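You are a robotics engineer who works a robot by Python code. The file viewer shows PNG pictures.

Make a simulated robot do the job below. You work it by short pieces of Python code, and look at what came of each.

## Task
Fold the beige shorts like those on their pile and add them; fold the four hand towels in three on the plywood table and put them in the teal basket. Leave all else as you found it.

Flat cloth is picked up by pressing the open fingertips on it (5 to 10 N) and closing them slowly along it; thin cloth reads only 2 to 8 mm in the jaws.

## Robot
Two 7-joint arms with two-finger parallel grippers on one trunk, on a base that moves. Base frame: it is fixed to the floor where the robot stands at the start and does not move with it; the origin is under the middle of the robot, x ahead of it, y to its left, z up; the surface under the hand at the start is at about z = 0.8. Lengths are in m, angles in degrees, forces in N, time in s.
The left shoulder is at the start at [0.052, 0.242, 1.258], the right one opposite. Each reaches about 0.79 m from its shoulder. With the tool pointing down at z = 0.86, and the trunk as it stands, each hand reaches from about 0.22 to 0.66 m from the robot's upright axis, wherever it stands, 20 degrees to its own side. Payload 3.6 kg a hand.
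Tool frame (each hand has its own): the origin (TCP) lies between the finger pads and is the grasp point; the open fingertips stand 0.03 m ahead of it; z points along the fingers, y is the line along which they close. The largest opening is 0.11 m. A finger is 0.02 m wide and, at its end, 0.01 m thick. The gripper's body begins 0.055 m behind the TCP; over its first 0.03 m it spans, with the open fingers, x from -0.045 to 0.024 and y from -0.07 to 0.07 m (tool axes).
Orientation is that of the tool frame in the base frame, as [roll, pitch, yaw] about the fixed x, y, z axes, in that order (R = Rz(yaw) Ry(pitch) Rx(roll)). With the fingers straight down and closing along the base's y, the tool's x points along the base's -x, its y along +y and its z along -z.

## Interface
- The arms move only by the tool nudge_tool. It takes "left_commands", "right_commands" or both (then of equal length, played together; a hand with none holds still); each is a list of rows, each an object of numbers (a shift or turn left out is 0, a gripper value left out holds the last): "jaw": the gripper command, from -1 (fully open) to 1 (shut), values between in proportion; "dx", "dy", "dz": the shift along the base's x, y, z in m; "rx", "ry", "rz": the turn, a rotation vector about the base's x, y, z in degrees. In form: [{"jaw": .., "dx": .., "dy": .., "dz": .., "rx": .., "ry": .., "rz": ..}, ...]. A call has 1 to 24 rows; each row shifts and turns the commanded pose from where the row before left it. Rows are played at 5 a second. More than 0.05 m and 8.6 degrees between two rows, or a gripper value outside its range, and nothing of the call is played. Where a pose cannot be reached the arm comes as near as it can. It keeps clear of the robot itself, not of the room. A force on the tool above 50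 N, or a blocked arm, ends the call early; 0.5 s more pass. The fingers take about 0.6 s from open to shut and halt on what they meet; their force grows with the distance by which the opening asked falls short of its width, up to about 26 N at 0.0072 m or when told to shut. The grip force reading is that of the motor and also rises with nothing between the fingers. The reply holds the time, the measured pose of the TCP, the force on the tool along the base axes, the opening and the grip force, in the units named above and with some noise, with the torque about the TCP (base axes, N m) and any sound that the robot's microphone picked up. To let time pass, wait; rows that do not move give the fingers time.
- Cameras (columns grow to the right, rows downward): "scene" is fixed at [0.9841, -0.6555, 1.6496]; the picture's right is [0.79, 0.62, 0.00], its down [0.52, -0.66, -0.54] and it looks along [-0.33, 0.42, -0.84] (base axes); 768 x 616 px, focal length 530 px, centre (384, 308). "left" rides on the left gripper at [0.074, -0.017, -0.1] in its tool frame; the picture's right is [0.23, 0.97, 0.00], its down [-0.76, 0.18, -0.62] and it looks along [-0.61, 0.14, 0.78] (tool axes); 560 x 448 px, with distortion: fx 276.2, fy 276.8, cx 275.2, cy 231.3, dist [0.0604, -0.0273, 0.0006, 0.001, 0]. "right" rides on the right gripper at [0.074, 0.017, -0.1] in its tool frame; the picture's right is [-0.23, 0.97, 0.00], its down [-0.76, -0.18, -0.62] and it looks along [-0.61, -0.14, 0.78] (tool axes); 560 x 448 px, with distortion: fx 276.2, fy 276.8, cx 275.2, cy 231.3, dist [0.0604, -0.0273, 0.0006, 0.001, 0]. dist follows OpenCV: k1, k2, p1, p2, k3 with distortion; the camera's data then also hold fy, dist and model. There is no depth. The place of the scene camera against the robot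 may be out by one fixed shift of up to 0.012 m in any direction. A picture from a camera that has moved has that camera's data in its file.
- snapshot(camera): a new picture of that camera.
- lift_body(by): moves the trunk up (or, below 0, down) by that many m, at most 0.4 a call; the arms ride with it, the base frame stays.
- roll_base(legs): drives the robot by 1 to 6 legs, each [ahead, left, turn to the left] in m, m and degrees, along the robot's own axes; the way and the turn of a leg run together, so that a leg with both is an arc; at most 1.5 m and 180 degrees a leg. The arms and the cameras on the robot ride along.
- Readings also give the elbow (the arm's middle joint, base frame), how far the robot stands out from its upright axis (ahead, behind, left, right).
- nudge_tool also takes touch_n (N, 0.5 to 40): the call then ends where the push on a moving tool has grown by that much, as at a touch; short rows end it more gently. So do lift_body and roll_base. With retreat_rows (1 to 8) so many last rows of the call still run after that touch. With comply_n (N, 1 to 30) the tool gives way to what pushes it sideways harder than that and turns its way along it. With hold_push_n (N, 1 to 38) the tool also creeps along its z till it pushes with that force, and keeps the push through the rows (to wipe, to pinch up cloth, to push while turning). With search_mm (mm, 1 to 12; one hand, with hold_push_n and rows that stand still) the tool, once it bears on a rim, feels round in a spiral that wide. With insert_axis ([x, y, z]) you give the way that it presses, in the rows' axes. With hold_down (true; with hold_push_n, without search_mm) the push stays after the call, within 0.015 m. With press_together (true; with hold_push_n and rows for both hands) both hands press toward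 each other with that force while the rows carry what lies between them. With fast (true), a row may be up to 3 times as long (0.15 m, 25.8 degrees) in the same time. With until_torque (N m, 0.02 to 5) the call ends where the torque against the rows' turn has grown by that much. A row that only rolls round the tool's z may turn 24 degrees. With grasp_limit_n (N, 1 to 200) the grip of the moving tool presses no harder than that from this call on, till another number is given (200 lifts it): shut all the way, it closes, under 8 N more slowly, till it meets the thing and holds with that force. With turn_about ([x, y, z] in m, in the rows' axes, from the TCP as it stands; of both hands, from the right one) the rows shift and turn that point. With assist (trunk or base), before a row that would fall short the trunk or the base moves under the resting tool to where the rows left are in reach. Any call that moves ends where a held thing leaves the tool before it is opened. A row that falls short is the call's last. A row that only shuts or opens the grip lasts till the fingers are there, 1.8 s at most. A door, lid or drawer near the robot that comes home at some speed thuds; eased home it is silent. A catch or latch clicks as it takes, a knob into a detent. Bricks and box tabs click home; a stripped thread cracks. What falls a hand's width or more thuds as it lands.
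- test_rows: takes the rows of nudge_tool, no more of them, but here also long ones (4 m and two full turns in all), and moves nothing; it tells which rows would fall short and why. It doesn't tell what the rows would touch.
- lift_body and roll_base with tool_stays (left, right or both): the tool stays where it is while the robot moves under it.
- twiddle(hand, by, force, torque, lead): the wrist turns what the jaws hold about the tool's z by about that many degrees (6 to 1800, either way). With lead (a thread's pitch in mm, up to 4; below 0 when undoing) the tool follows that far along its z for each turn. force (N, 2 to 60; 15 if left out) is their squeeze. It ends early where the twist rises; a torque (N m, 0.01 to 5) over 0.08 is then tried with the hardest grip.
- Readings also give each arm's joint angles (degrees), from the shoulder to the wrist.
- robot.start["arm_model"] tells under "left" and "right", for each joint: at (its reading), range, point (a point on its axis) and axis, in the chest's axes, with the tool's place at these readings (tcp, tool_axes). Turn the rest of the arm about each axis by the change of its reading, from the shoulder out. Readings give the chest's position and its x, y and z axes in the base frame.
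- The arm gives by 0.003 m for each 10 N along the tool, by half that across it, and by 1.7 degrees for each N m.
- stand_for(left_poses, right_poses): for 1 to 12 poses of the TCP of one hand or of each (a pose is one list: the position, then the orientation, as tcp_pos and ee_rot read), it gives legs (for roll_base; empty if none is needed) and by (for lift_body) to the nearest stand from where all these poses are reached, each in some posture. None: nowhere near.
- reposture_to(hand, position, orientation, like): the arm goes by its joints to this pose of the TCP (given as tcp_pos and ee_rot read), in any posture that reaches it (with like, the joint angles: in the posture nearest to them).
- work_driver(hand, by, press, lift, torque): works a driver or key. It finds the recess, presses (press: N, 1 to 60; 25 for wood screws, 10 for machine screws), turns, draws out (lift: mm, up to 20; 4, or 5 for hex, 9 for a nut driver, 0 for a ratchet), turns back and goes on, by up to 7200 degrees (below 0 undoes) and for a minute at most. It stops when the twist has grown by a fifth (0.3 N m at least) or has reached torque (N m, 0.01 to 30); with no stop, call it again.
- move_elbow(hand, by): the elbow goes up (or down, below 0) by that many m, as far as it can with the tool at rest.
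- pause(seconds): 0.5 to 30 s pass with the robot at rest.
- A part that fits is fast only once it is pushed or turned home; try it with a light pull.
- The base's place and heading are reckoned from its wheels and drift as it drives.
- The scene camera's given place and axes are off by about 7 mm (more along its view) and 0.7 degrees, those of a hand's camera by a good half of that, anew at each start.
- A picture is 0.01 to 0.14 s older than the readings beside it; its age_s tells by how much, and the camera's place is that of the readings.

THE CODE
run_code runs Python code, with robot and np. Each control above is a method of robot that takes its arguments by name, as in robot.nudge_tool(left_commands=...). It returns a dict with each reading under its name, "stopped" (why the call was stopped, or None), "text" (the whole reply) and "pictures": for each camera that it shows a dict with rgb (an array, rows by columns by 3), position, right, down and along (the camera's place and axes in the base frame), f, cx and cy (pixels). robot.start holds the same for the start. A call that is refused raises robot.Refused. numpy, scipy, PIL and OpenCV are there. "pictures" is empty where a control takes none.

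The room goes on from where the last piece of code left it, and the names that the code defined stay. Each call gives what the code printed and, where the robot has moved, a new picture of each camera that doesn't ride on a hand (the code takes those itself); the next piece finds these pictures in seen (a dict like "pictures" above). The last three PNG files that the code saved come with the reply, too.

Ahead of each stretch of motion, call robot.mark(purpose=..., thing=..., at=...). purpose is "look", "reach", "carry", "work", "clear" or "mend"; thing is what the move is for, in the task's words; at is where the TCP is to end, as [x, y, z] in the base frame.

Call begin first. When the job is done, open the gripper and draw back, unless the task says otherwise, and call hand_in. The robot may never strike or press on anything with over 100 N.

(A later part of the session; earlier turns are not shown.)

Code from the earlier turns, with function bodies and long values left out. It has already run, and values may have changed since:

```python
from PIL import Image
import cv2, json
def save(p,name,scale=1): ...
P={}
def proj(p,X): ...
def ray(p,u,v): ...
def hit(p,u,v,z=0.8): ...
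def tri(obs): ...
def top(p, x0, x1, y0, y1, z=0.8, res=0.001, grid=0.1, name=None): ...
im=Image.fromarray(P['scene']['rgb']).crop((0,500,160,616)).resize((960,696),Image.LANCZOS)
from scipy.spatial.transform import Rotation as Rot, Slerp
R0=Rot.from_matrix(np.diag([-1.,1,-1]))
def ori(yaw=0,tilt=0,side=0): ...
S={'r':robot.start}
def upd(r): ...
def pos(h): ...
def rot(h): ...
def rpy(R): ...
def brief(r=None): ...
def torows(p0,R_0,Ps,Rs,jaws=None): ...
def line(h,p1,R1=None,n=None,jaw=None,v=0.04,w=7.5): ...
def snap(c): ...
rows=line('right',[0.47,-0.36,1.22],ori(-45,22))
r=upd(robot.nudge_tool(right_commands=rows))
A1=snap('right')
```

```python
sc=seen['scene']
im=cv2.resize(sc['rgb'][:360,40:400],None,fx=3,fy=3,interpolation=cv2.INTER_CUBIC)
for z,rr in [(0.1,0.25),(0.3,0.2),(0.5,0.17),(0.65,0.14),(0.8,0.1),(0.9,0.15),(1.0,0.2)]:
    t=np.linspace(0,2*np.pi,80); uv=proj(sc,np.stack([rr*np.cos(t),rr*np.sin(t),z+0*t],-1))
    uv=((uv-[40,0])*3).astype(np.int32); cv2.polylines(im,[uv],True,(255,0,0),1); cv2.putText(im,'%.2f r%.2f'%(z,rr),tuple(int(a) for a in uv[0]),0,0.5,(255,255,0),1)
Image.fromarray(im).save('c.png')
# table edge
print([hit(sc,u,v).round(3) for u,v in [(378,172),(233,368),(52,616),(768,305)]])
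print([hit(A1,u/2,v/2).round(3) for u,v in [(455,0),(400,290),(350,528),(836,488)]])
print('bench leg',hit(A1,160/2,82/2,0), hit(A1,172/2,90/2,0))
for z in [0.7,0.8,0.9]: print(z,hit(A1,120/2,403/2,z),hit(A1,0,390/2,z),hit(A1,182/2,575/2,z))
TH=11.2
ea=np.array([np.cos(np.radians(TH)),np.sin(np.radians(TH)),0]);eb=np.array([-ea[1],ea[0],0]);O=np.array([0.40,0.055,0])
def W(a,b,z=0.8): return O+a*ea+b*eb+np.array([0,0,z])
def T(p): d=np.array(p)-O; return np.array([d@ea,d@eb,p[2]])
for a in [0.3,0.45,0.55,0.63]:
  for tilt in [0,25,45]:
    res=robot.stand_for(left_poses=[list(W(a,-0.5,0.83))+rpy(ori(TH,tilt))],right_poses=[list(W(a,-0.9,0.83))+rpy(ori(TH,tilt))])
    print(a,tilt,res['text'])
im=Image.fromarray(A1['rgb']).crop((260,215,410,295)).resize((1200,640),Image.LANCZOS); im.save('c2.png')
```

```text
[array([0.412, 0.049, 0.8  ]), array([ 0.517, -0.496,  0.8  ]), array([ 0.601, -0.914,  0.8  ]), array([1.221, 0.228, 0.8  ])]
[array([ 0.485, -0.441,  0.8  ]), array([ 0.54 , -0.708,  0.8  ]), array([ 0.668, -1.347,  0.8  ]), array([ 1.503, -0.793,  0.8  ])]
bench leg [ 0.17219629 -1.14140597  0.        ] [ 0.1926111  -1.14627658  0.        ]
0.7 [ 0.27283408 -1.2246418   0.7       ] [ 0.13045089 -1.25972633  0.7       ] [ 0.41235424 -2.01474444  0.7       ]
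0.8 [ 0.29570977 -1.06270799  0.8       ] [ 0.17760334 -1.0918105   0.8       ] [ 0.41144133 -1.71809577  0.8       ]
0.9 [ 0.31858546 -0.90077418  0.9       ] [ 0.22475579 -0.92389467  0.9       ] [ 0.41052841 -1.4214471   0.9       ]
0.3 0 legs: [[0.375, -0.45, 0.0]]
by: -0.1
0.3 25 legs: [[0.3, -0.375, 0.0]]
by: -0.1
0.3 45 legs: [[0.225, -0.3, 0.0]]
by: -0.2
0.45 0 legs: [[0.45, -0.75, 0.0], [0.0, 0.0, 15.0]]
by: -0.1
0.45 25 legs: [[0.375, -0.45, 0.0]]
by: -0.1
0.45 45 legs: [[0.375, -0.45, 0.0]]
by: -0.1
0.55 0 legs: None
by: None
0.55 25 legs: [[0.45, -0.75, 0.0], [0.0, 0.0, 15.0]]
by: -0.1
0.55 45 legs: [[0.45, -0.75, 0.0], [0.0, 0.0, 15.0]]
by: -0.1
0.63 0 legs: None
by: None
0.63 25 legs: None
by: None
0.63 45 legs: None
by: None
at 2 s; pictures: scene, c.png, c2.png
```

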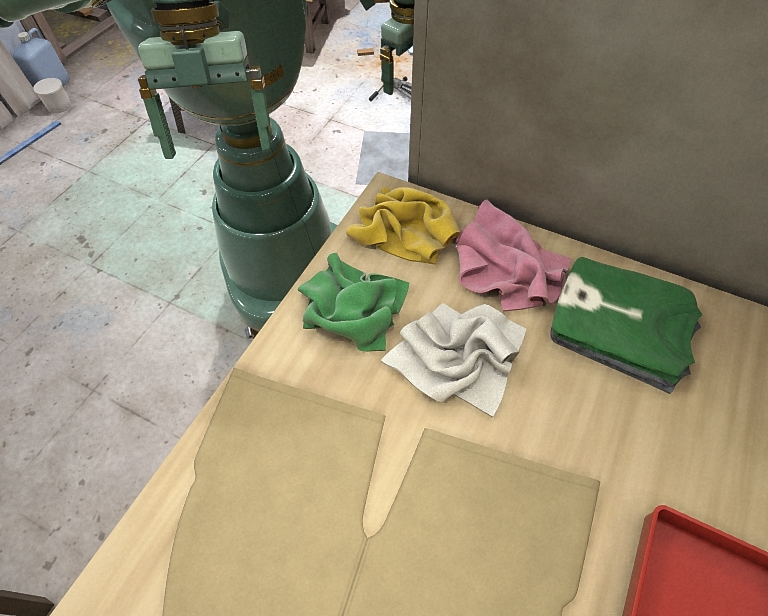

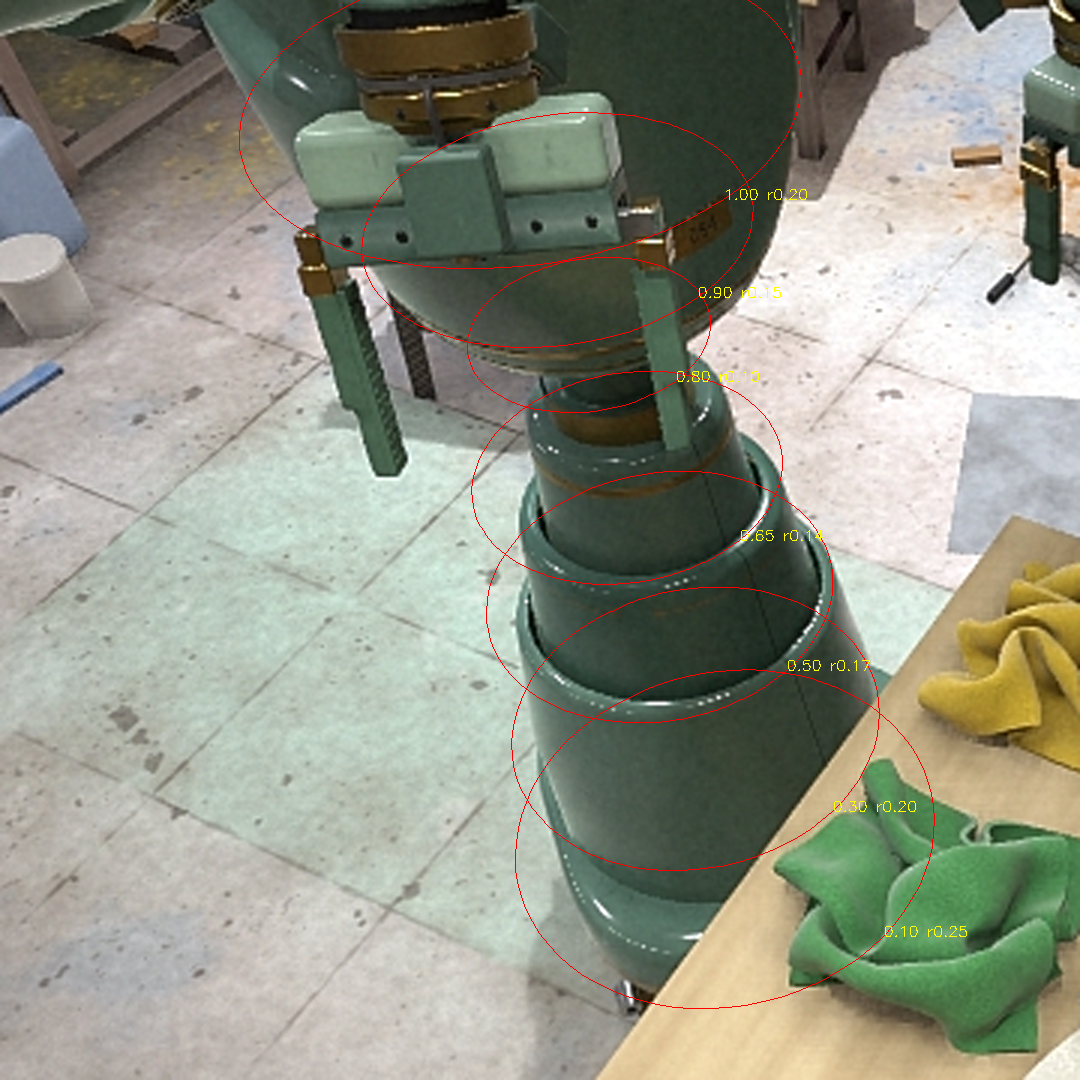

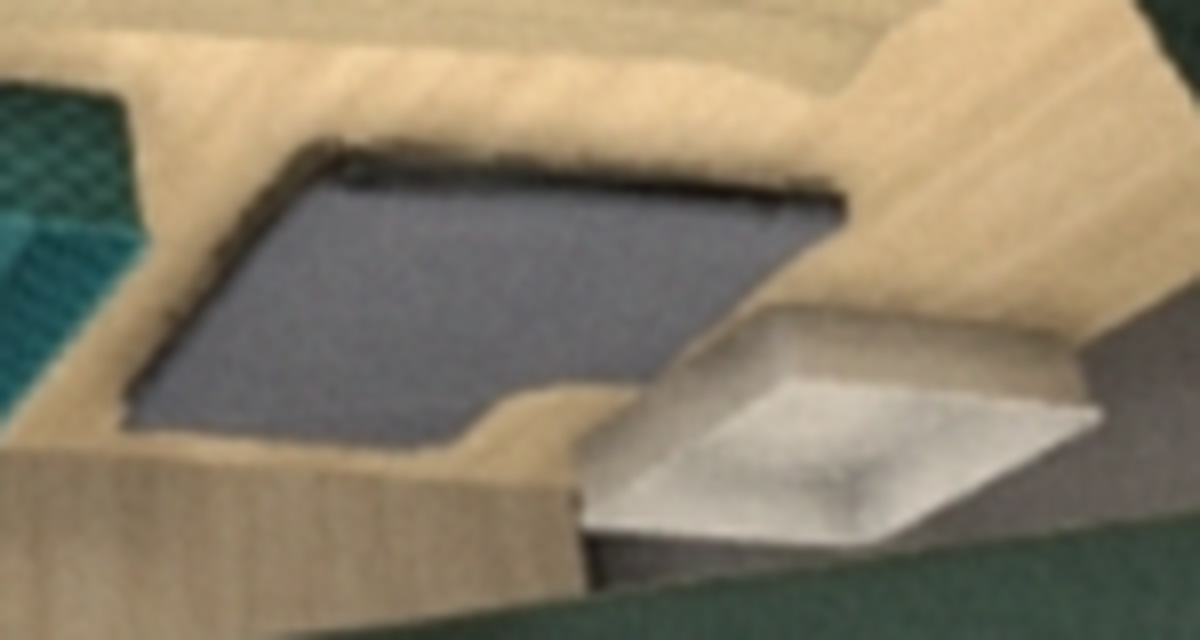

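```python
from scipy.optimize import least_squares
AM=robot.start['arm_model']
def fk(h,q,full=False):
    m=AM[h]; R=np.eye(3); t=np.zeros(3); pts=[]
    for i in range(7):
        ax=np.array(m['axis'][i]);ax=ax/np.linalg.norm(ax);p=np.array(m['point'][i])
        pts.append(R@p+t)
        Ri=cv2.Rodrigues(ax*np.radians(q[i]-m['at'][i]))[0]
        t=t+R@(p-Ri@p); R=R@Ri
    tcp=R@np.array(m['tcp'])+t; Rt=R@np.array(m['tool_axes']).T
    return (tcp,Rt,pts) if full else (tcp,Rt)
def chest(r=None):
    r=r or S['r']; return np.array(r['chest position']),np.array(r['chest axes']).T
cp,cR=chest()
p,R=fk('right',S['r']['right_joint angles']); print(cp+cR@p,rpy(Rot.from_matrix(cR@R)))
def ik(h,p,R,cp,cR,q0,wq=1e-4):
    m=AM[h]; lo,hi=np.array(m['range']).T
    pl=cR.T@(np.array(p)-cp); Rl=cR.T@R.as_matrix(); q0=np.clip(q0,lo+1.01,hi-1.01)
    def f(q):
        a,B=fk(h,q); return np.r_[a-pl,0.2*cv2.Rodrigues(B@Rl.T)[0].ravel(),wq*0.1*(q-q0)]
    s=least_squares(f,q0,bounds=(lo+1,hi-1),max_nfev=60)
    return s.x,np.linalg.norm(s.fun[:6])
for dz in [0,-0.1,-0.2]:
  for tilt in [0,20,35,50]:
    q=np.array(AM['right']['at']);best=None
    for x in np.arange(0.45,0.95,0.01):
        q,e=ik('right',[x,-0.2,0.83],ori(0,tilt),cp+[0,0,dz],cR,q)
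        if e>0.002:break
        best=x
    print(dz,tilt,round(best,2),q.round())
for x in [0.6,0.7,0.8,0.9]:
    print(x,robot.stand_for(right_poses=[[x,-0.2,0.83]+rpy(ori(0,30))])['text'])
```

```text
[ 0.46930016 -0.35996024  1.22090894] [179.87213521774032, 21.889676843999347, 135.1683551187782]
0 0 0.58 [  81.   12. -122.   40.  -90.   66. -171.]
0 20 0.66 [  75.    5. -118.   21.  -90.   48. -171.]
Traceback (most recent call last):
  File "code7", line 31, in <module>
    print(dz,tilt,round(best,2),q.round())
                  ~~~~~^^^^^^^^
TypeError: type NoneType doesn't define __round__ method
at 2 s; pictures: none, as the robot has not moved
```

```python
rng=np.random.default_rng(0)
def ikm(h,p,R,cp,cR,q0=None,n=8):
    lo,hi=np.array(AM[h]['range']).T
    best=None
    for k in range(n):
        qq=q0 if (k==0 and q0 is not None) else rng.uniform(lo,hi)
        q,e=ik(h,p,R,cp,cR,np.array(qq,float),wq=1e-5)
        if best is None or e<best[1]: best=(q,e)
        if e<0.001:break
    return best
import time
t0=time.time()
for dz in [0,-0.1,-0.2]:
  for tilt in [0,20,35,50]:
    q=np.array(AM['right']['at']);best=(0,q)
    for x in np.arange(0.55,0.95,0.02):
        q,e=ikm('right',[x,-0.2,0.83],ori(0,tilt),cp+[0,0,dz],cR,q,n=4)
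        if e>0.002:break
        best=(x,q)
    print(dz,tilt,round(best[0],2),best[1].round())
print(time.time()-t0)
for x in [0.6,0.7,0.8,0.9]:
    print(x,robot.stand_for(right_poses=[[x,-0.2,0.83]+rpy(ori(0,30))])['text'])
```

```text
0 0 0.59 [ 56. -13.  29.  36. 120.  99. 144.]
0 20 0.65 [  78.   11. -119.   35.  -97.   47. -160.]
0 35 0.69 [  77.    6. -133.   29.  -91.   26. -145.]
0 50 0.71 [ 60.   8. -72.  26.  27. -25.  59.]
-0.1 0 0.63 [  73.    7.  -50.   29.   81. -105.   49.]
-0.1 20 0.69 [  88.    9. -120.   32.  -90.   58. -171.]
-0.1 35 0.73 [  87.    7. -127.   29.  -87.   38. -159.]
-0.1 50 0.75 [ 66.  10. -57.  34.  36. -40.  45.]
-0.2 0 0.65 [  89.    6.  -73.   22.  108. -109.   50.]
-0.2 20 0.71 [ 84.   8. -62.  28.  81. -87.  43.]
-0.2 35 0.75 [  97.    8. -126.   30.  -86.   48. -167.]
-0.2 50 0.79 [ 80.  -8.  42.  13. 128.  41. 168.]
3.686410903930664
0.6 legs: []
by: -0.1
0.7 legs: [[0.075, 0.0, 0.0]]
by: -0.1
0.8 legs: [[0.075, 0.0, 0.0]]
by: -0.3
0.9 legs: [[0.075, 0.0, 0.0], [0.0, 0.0, 30.0]]
by: -0.3
at 2 s; pictures: scene
```

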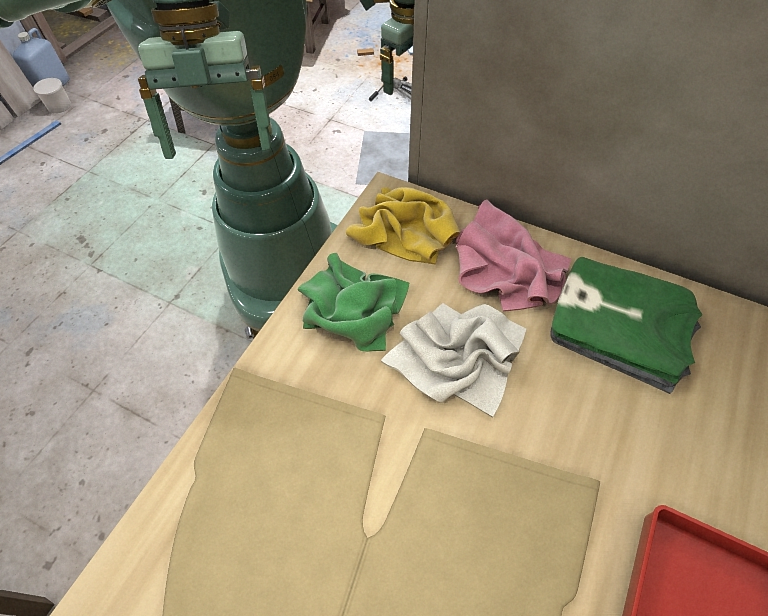

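```python
def topT(p,a0,a1,b0,b1,z=0.8,res=0.001,grid=0.1,name=None,gamma=None):
    xs=np.arange(a1,a0,-res); ys=np.arange(b1,b0,-res)
    X,Y=np.meshgrid(xs,ys,indexing='ij')
    Pw=O+X[...,None]*ea+Y[...,None]*eb+np.array([0,0,z])
    uv=np.nan_to_num(proj(p,Pw),nan=-10).astype(np.float32)
    im=np.ascontiguousarray(cv2.remap(p['rgb'],uv[...,0],uv[...,1],cv2.INTER_CUBIC))
    if gamma: im=(255*(im/255.)**gamma).astype(np.uint8)
    if grid:
        ov=im.copy()
        for x in np.arange(np.ceil(a0/grid-1e-6)*grid,a1,grid):
            r=int(round((a1-x)/res)); cv2.line(ov,(0,r),(im.shape[1],r),(0,0,255),1)
            for I in (im,ov): cv2.putText(I,'%.2f'%x,(2,r-2),0,0.45,(255,0,0),1)
        for y in np.arange(np.ceil(b0/grid-1e-6)*grid,b1,grid):
            c=int(round((b1-y)/res)); cv2.line(ov,(c,0),(c,im.shape[0]),(0,0,255),1)
            for I in (im,ov): cv2.putText(I,'%.2f'%y,(c+2,12),0,0.45,(255,0,0),1)
        im=cv2.addWeighted(im,0.75,ov,0.25,0)
    if name: Image.fromarray(im).save(name)
    return im
topT(sc,-0.1,0.9,-1.1,0.1,name='t.png')
topT(A1,-0.1,0.95,-1.5,-0.3,name='t2.png')
print('speaker',T(hit(A1,243/2,243/2,0)),T(hit(A1,378/2,288/2,0)))
print('table leg',T(hit(A1,385/2,248/2,0)),T(hit(P['right'],82/2,372/2,0)))
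print('plank',T(hit(P['right'],552/2,252/2,0)),T(hit(P['right'],300/2,395/2,0)),'bucket',T(hit(P['right'],650/2,125/2,0)))
print('bench',T(hit(A1,160/2,82/2,0)),[T(hit(A1,120/2,403/2,z)).round(2) for z in (0.7,0.75,0.8)], [T(hit(A1,20/2,388/2,z)).round(2) for z in (0.7,0.75,0.8)])
print('robot',T([0,0,0]))
```

```text
speaker [-0.33228623 -1.48381077  0.        ] [ 0.0056818  -1.52938115  0.        ]
table leg [ 0.00697622 -1.3853334   0.        ] [ 0.0175098  -1.37412543  0.        ]
plank [ 0.20468178 -0.31427974  0.        ] [ 0.25961275 -0.98005554  0.        ] bucket [ 0.08431822 -0.07683004  0.        ]
bench [-0.45584836 -1.1293733   0.        ] [array([-0.37, -1.23,  0.7 ]), array([-0.35, -1.15,  0.75]), array([-0.32, -1.08,  0.8 ])] [array([-0.49, -1.22,  0.7 ]), array([-0.46, -1.15,  0.75]), array([-0.42, -1.07,  0.8 ])]
robot [-0.40306495  0.02374121  0.        ]
at 2 s; pictures: t.png, t2.png
```

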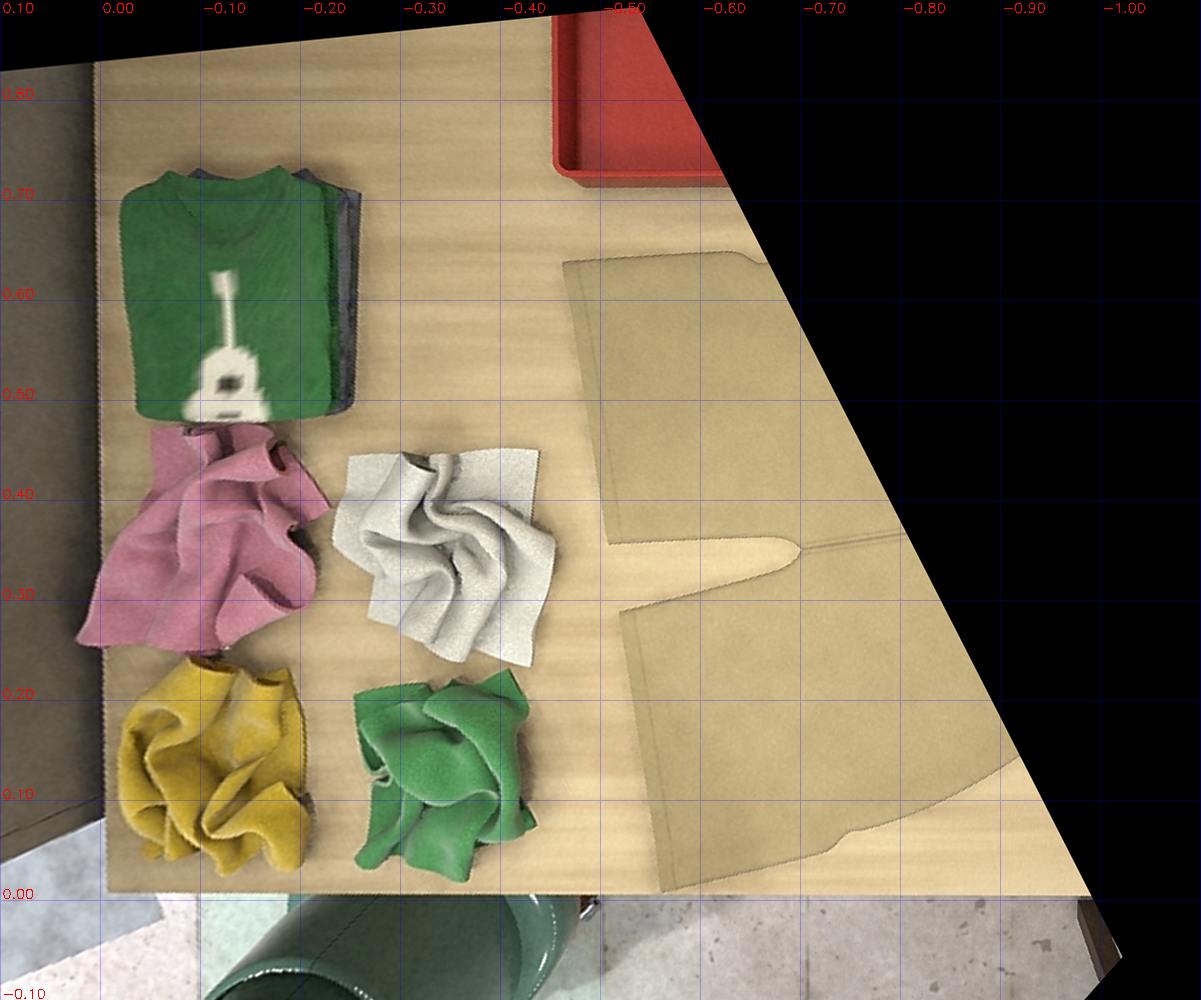

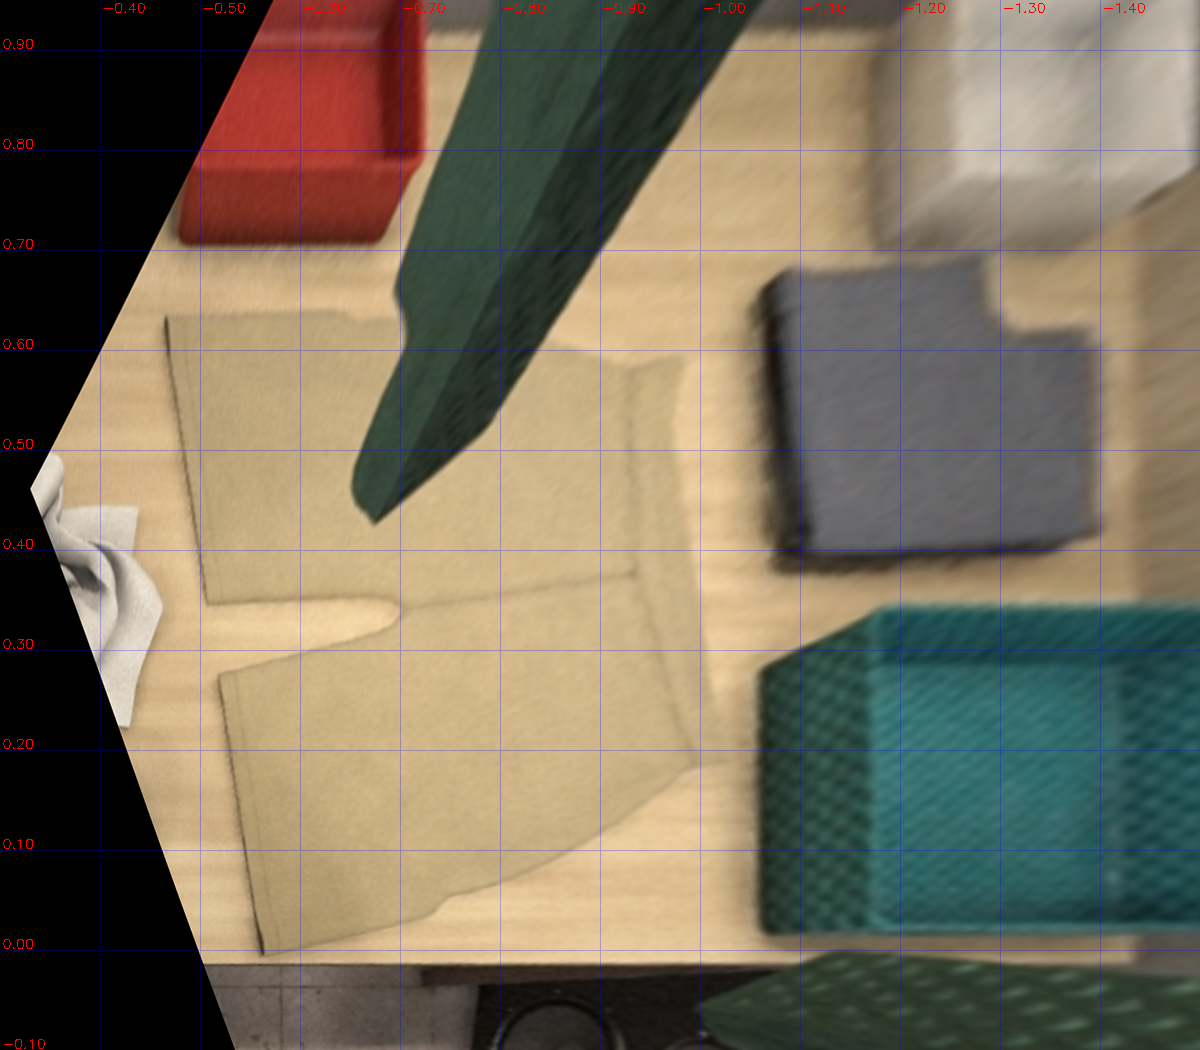

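```python
def longrows(h,wps):
    return torows(pos(h),rot(h),[np.array(p,float) for p,R in wps],[R for p,R in wps])
def test(**kw):
    return robot.test_rows(**{h+'_commands':longrows(h,w) for h,w in kw.items()})['text']
for x in [0.22,0.26,0.3]:
  for yaw in [-80,9,99]:
    print(x,yaw,test(left=[([x,0.19,0.95],ori(yaw)),([x,0.19,0.83],ori(yaw))]))
for yaw in [-80,9,99]:
    print(yaw,test(right=[([0.43,-0.21,1.0],ori(9)),([0.43,-0.21,0.95],ori(yaw)),([0.43,-0.21,0.83],ori(yaw))]))
print('cabinet',T(hit(P['left'],250,55,0)),T(hit(P['left'],395,58,0)))
```

```text
0.22 -80 left hand would fall short: row 1, 2 (row 1: joint 4 at its end (1 is at the shoulder); short by 0.05 m and 24.0 degrees; another posture of the arm reaches the last pose; with assist the robot looks for a place from which the rows are in reach)
0.22 9 left hand would fall short: row 1, 2 (row 1: joint 4 at its end (1 is at the shoulder); short by 0.049 m and 2.0 degrees; another posture of the arm reaches the last pose; with assist the robot looks for a place from which the rows are in reach)
0.22 99 left hand would fall short: row 1, 2 (row 1: joint 7 at its end (1 is at the shoulder); short by 0.076 m and 45.0 degrees; another posture of the arm reaches the last pose; with assist the robot looks for a place from which the rows are in reach)
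0.26 -80 every row is in reach
0.26 9 every row is in reach
0.26 99 left hand would fall short: row 1, 2 (row 1: joint 7 at its end (1 is at the shoulder); short by 0.052 m and 40.0 degrees; another posture of the arm reaches the last pose; with assist the robot looks for a place from which the rows are in reach)
0.3 -80 every row is in reach
0.3 9 every row is in reach
0.3 99 left hand would fall short: row 1, 2 (row 1: joint 3, 7 at its end (1 is at the shoulder); short by 0.033 m and 33.0 degrees; another posture of the arm reaches the last pose; with assist the robot looks for a place from which the rows are in reach)
-80 every row is in reach
9 every row is in reach
99 right hand would fall short: row 2, 3 (row 2: joint 3, 7 at its end (1 is at the shoulder); short by 0.031 m and 56.0 degrees; another posture of the arm reaches the last pose; with assist the robot looks for a place from which the rows are in reach)
cabinet [0.05169112 0.04294951 0.        ] [0.04623618 0.5317618  0.        ]
at 2 s; pictures: scene
```

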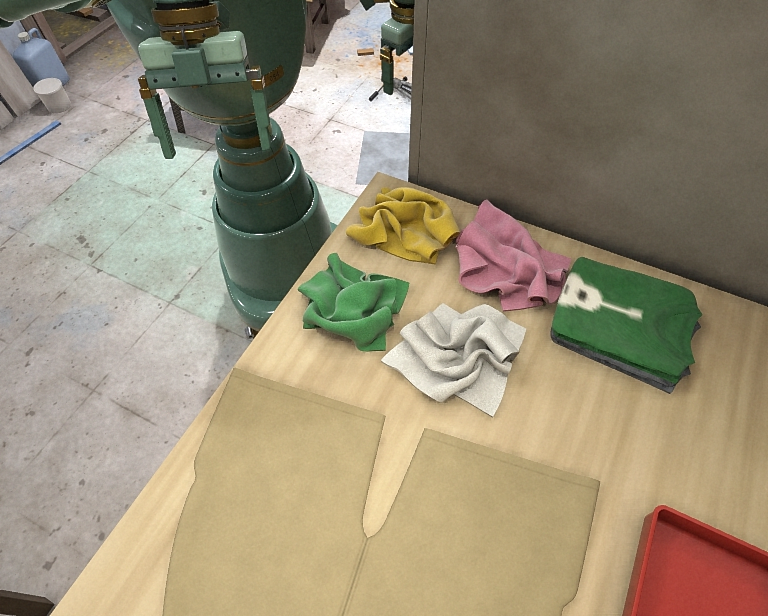

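```python
def base(): return np.array(S['r']['robot x, y, heading'],float)
def legs_to(goals):
    x,y,h=base(); L=[]
    for a,b,hd in goals:
        g=W(a,b); hd=hd+TH; d=g[:2]-[x,y]; c,s=np.cos(np.radians(h)),np.sin(np.radians(h))
        dl=np.array([c*d[0]+s*d[1],-s*d[0]+c*d[1]]); t=np.radians(hd-h)
        if abs(t)>1e-4:
            V=np.array([[np.sin(t),-(1-np.cos(t))],[1-np.cos(t),np.sin(t)]])/t; dl=np.linalg.solve(V,dl)
        L.append([float(dl[0]),float(dl[1]),float(hd-h)]); x,y,h=g[0],g[1],hd
    return L
def briefT(r=None):
    r=r or S['r']; b=r['robot x, y, heading']
    print('t',r.get('time'),'stopped',r.get('stopped'),'baseT',T([b[0],b[1],0])[:2].round(3),round(b[2]-TH,1),'chestz',r['chest position'][2])
    for h in ['left','right']:
        print(' ',h,T(r[h+'_tcp_pos']).round(4),r[h+'_ee_rot'],'F',r[h+'_force'],'w',r[h+'_width'],'g',r[h+'_grasp_force'],'elb',T(r[h+'_elbow']).round(2),'q',np.round(r[h+'_joint angles']))
L=legs_to([(-0.42,-0.48,0),(-0.23,-0.77,0)]);print(L)
robot.mark(purpose='reach',thing='the beige shorts',at=list(W(0.24,-1.13,1.22)))
r=upd(robot.roll_base(legs=L)); briefT(); print(r['text'])
A2=snap('right'); save(A2,'r.png',2); A2l=snap('left'); save(A2l,'l.png',2)
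```

```text
[[0.031092714188196646, -0.5047189387322006, 11.299999999999999], [0.18999999999999992, -0.2900000000000001, 0.0]]
t 8.5 stopped None baseT [-0.22  -0.781] 0.9 chestz 1.2591
  left [ 0.1485 -0.6061  1.0075] [179.6, -0.1, -167.8] F [0.0, 0.1, -0.1] w 0.11 g 0.0 elb [ 0.05 -0.34  1.16] q [  70.   44.  -73.  124.  117. -123.  119.]
  right [ 0.252  -1.1338  1.2201] [-180.0, 22.0, 147.1] F [0.1, 0.1, -0.1] w 0.11 g 0.1 elb [-0.01 -1.28  1.35] q [ 129.   60. -107.  109. -134.  121. -132.]
time: 8.5
left_tcp_pos: [0.6634, -0.5107, 1.0075]
left_ee_rot: [179.6, -0.1, -167.8]
left_force: [0.0, 0.1, -0.1]
left_ft_torque: [-0.01, -0.01, 0.01]
left_width: 0.11
left_grasp_force: 0.0
left_joint angles: [70.1, 43.9, -73.2, 123.6, 117.0, -123.1, 118.6]
left_elbow: [0.5109, -0.2681, 1.162]
right_tcp_pos: [0.8674, -1.0083, 1.2201]
right_ee_rot: [-180.0, 22.0, 147.1]
right_force: [0.1, 0.1, -0.1]
right_ft_torque: [-0.05, 0.01, 0.0]
right_width: 0.11
right_grasp_force: 0.1
right_joint angles: [129.1, 60.4, -106.6, 108.6, -133.8, 120.7, -132.1]
right_elbow: [0.6369, -1.1991, 1.3501]
trunk travel left (down, up): [-0.373, 0.391]
robot x, y, heading: [0.3359, -0.7535, 12.1]
stands out: [0.53, 0.32, 0.5, 0.57]
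chest position: [0.3649, -0.7474, 1.2591]
chest axes: [[0.9739, 0.2081, -0.0911], [-0.2089, 0.9779, 0.0005], [0.0892, 0.0185, 0.9958]]
at 8 s; pictures: scene, r.png, l.png
```

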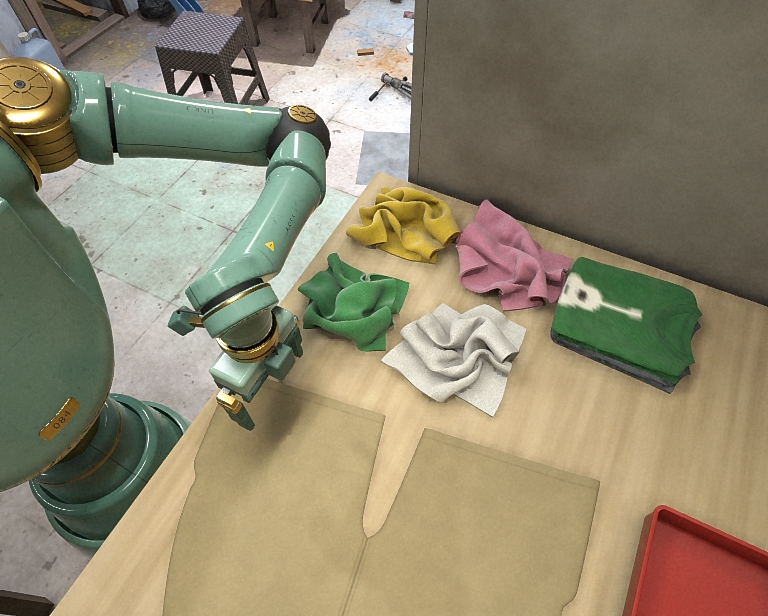

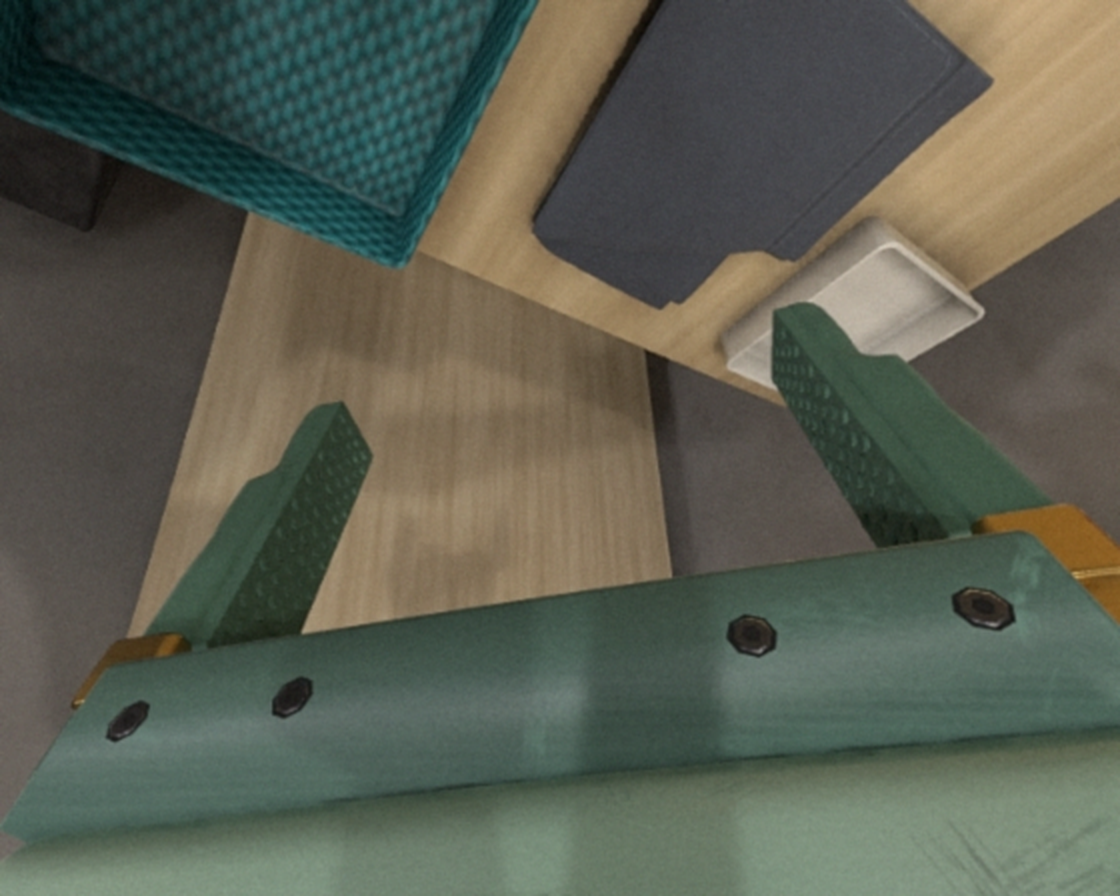

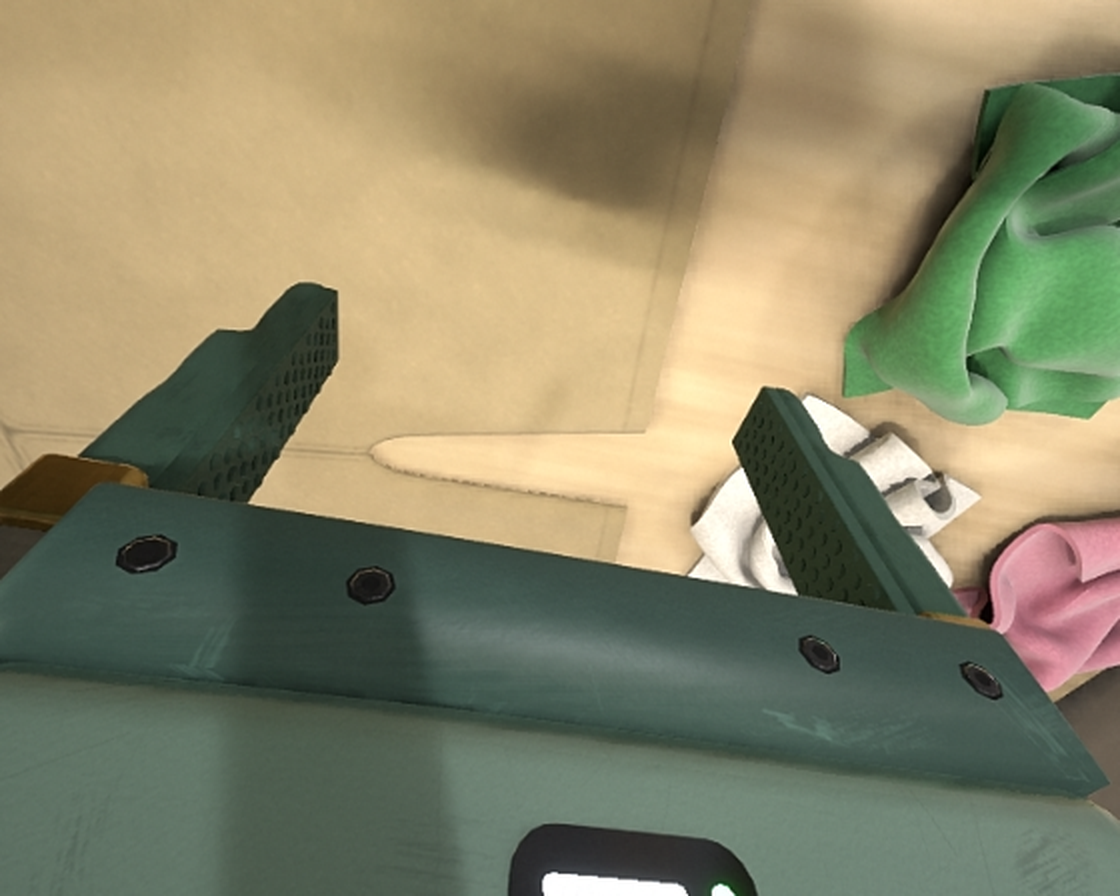

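```python
def stretch(im,lo,hi): return np.clip((im.astype(float)-lo)/(hi-lo)*255,0,255).astype(np.uint8)
# average a few frames against grain
fr=[snap('right')['rgb'].astype(float) for i in range(6)]
A2m=dict(A2); A2m['rgb']=np.mean(fr,0).astype(np.uint8)
im=topT(A2m,0.3,0.75,-1.45,-1.0,z=0.83,res=0.0005,grid=0.05); Image.fromarray(stretch(im,30,110)).save('t.png')
im=cv2.resize(A2m['rgb'][0:170,250:510],None,fx=5,fy=5,interpolation=cv2.INTER_CUBIC); Image.fromarray(stretch(im,30,110)).save('c.png')
print(tri([(A2,990/2,80/2),(A1,730/2,481/2)]))
print(tri([(A2,533/2,228/2),(A1,552/2,538/2)]))
```

```text
(array([ 1.22716392, -0.83664788,  0.82684437]), [array([-2.8, -1.9]), array([1.2, 0.8])])
(array([ 1.03894497, -1.1637602 ,  0.83909301]), [array([-1.7, -0.6]), array([0.7, 0.1])])
at 8 s; pictures: t.png, c.png
```

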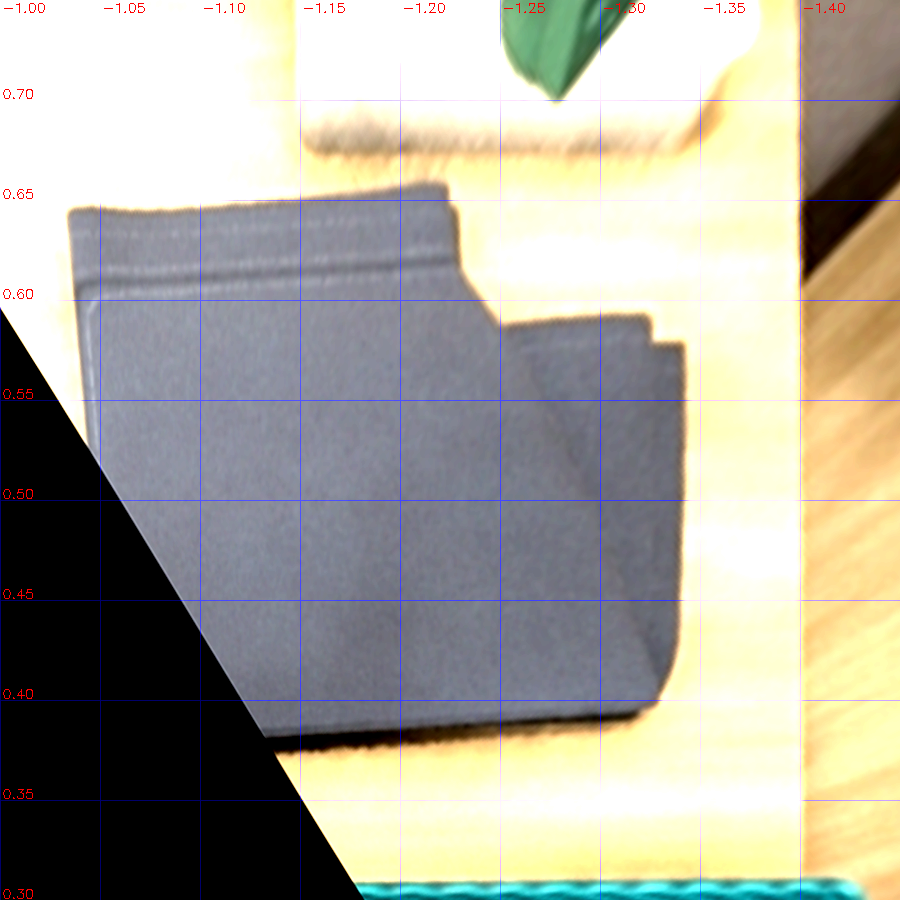

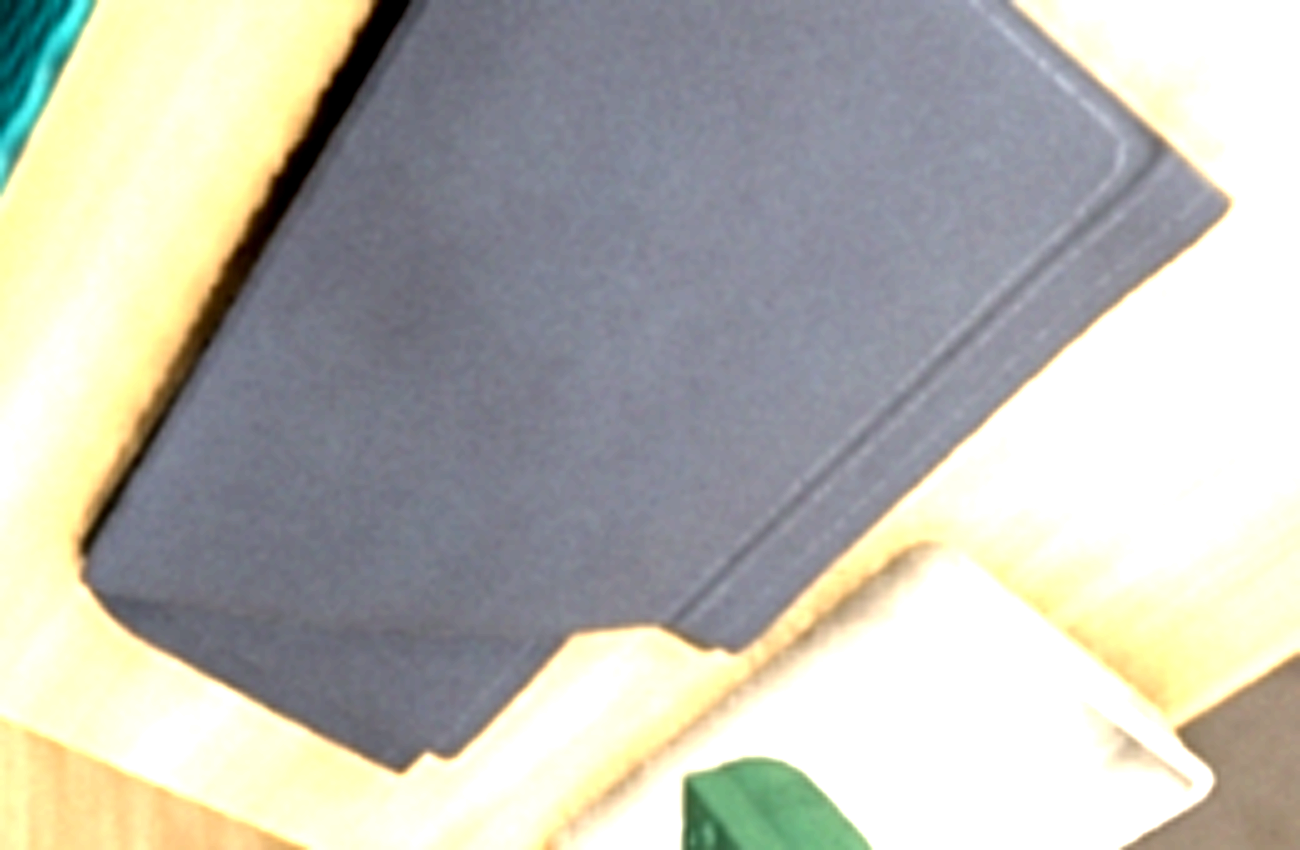

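```python
im=cv2.resize(P['right']['rgb'][225:335,0:180],None,fx=7,fy=7,interpolation=cv2.INTER_CUBIC); Image.fromarray(im).save('c.png')
im=cv2.resize(A1['rgb'][35:235,210:550],None,fx=4,fy=4,interpolation=cv2.INTER_CUBIC); Image.fromarray(stretch(im,80,240)).save('c2.png')
sc=seen['scene']
# common points: crotch, near inner hem, far inner hem
for nm,s_,l_ in [('crotch',(368,537),(371/2,454/2)),('nearin',(384,415.5),(652/2,431/2)),('farin',(425,428.5),(627/2,506/2))]:
    X,e=tri([(sc,*s_),(A2l,*l_)]); print(nm,T(X).round(4),e,T(hit(sc,*s_)).round(4),T(hit(A2l,*l_)).round(4))
topT(A2l,0.0,0.6,-1.1,-0.2,name='t.png')
```

```text
crotch [ 0.3512 -0.6936  0.7786] [array([ 1.9, -2. ]), array([-2.6, -1.3])] [ 0.352  -0.7002  0.8   ] [ 0.3348 -0.6856  0.8   ]
nearin [ 0.2819 -0.5028  0.7783] [array([ 1.9, -5. ]), array([-6.1, -2. ])] [ 0.2869 -0.5199  0.8   ] [ 0.2695 -0.5017  0.8   ]
farin [ 0.3553 -0.4946  0.7798] [array([ 1.5, -3.9]), array([-4.2, -1.5])] [ 0.3578 -0.5092  0.8   ] [ 0.3396 -0.4954  0.8   ]
at 8 s; pictures: c.png, c2.png, t.png
```

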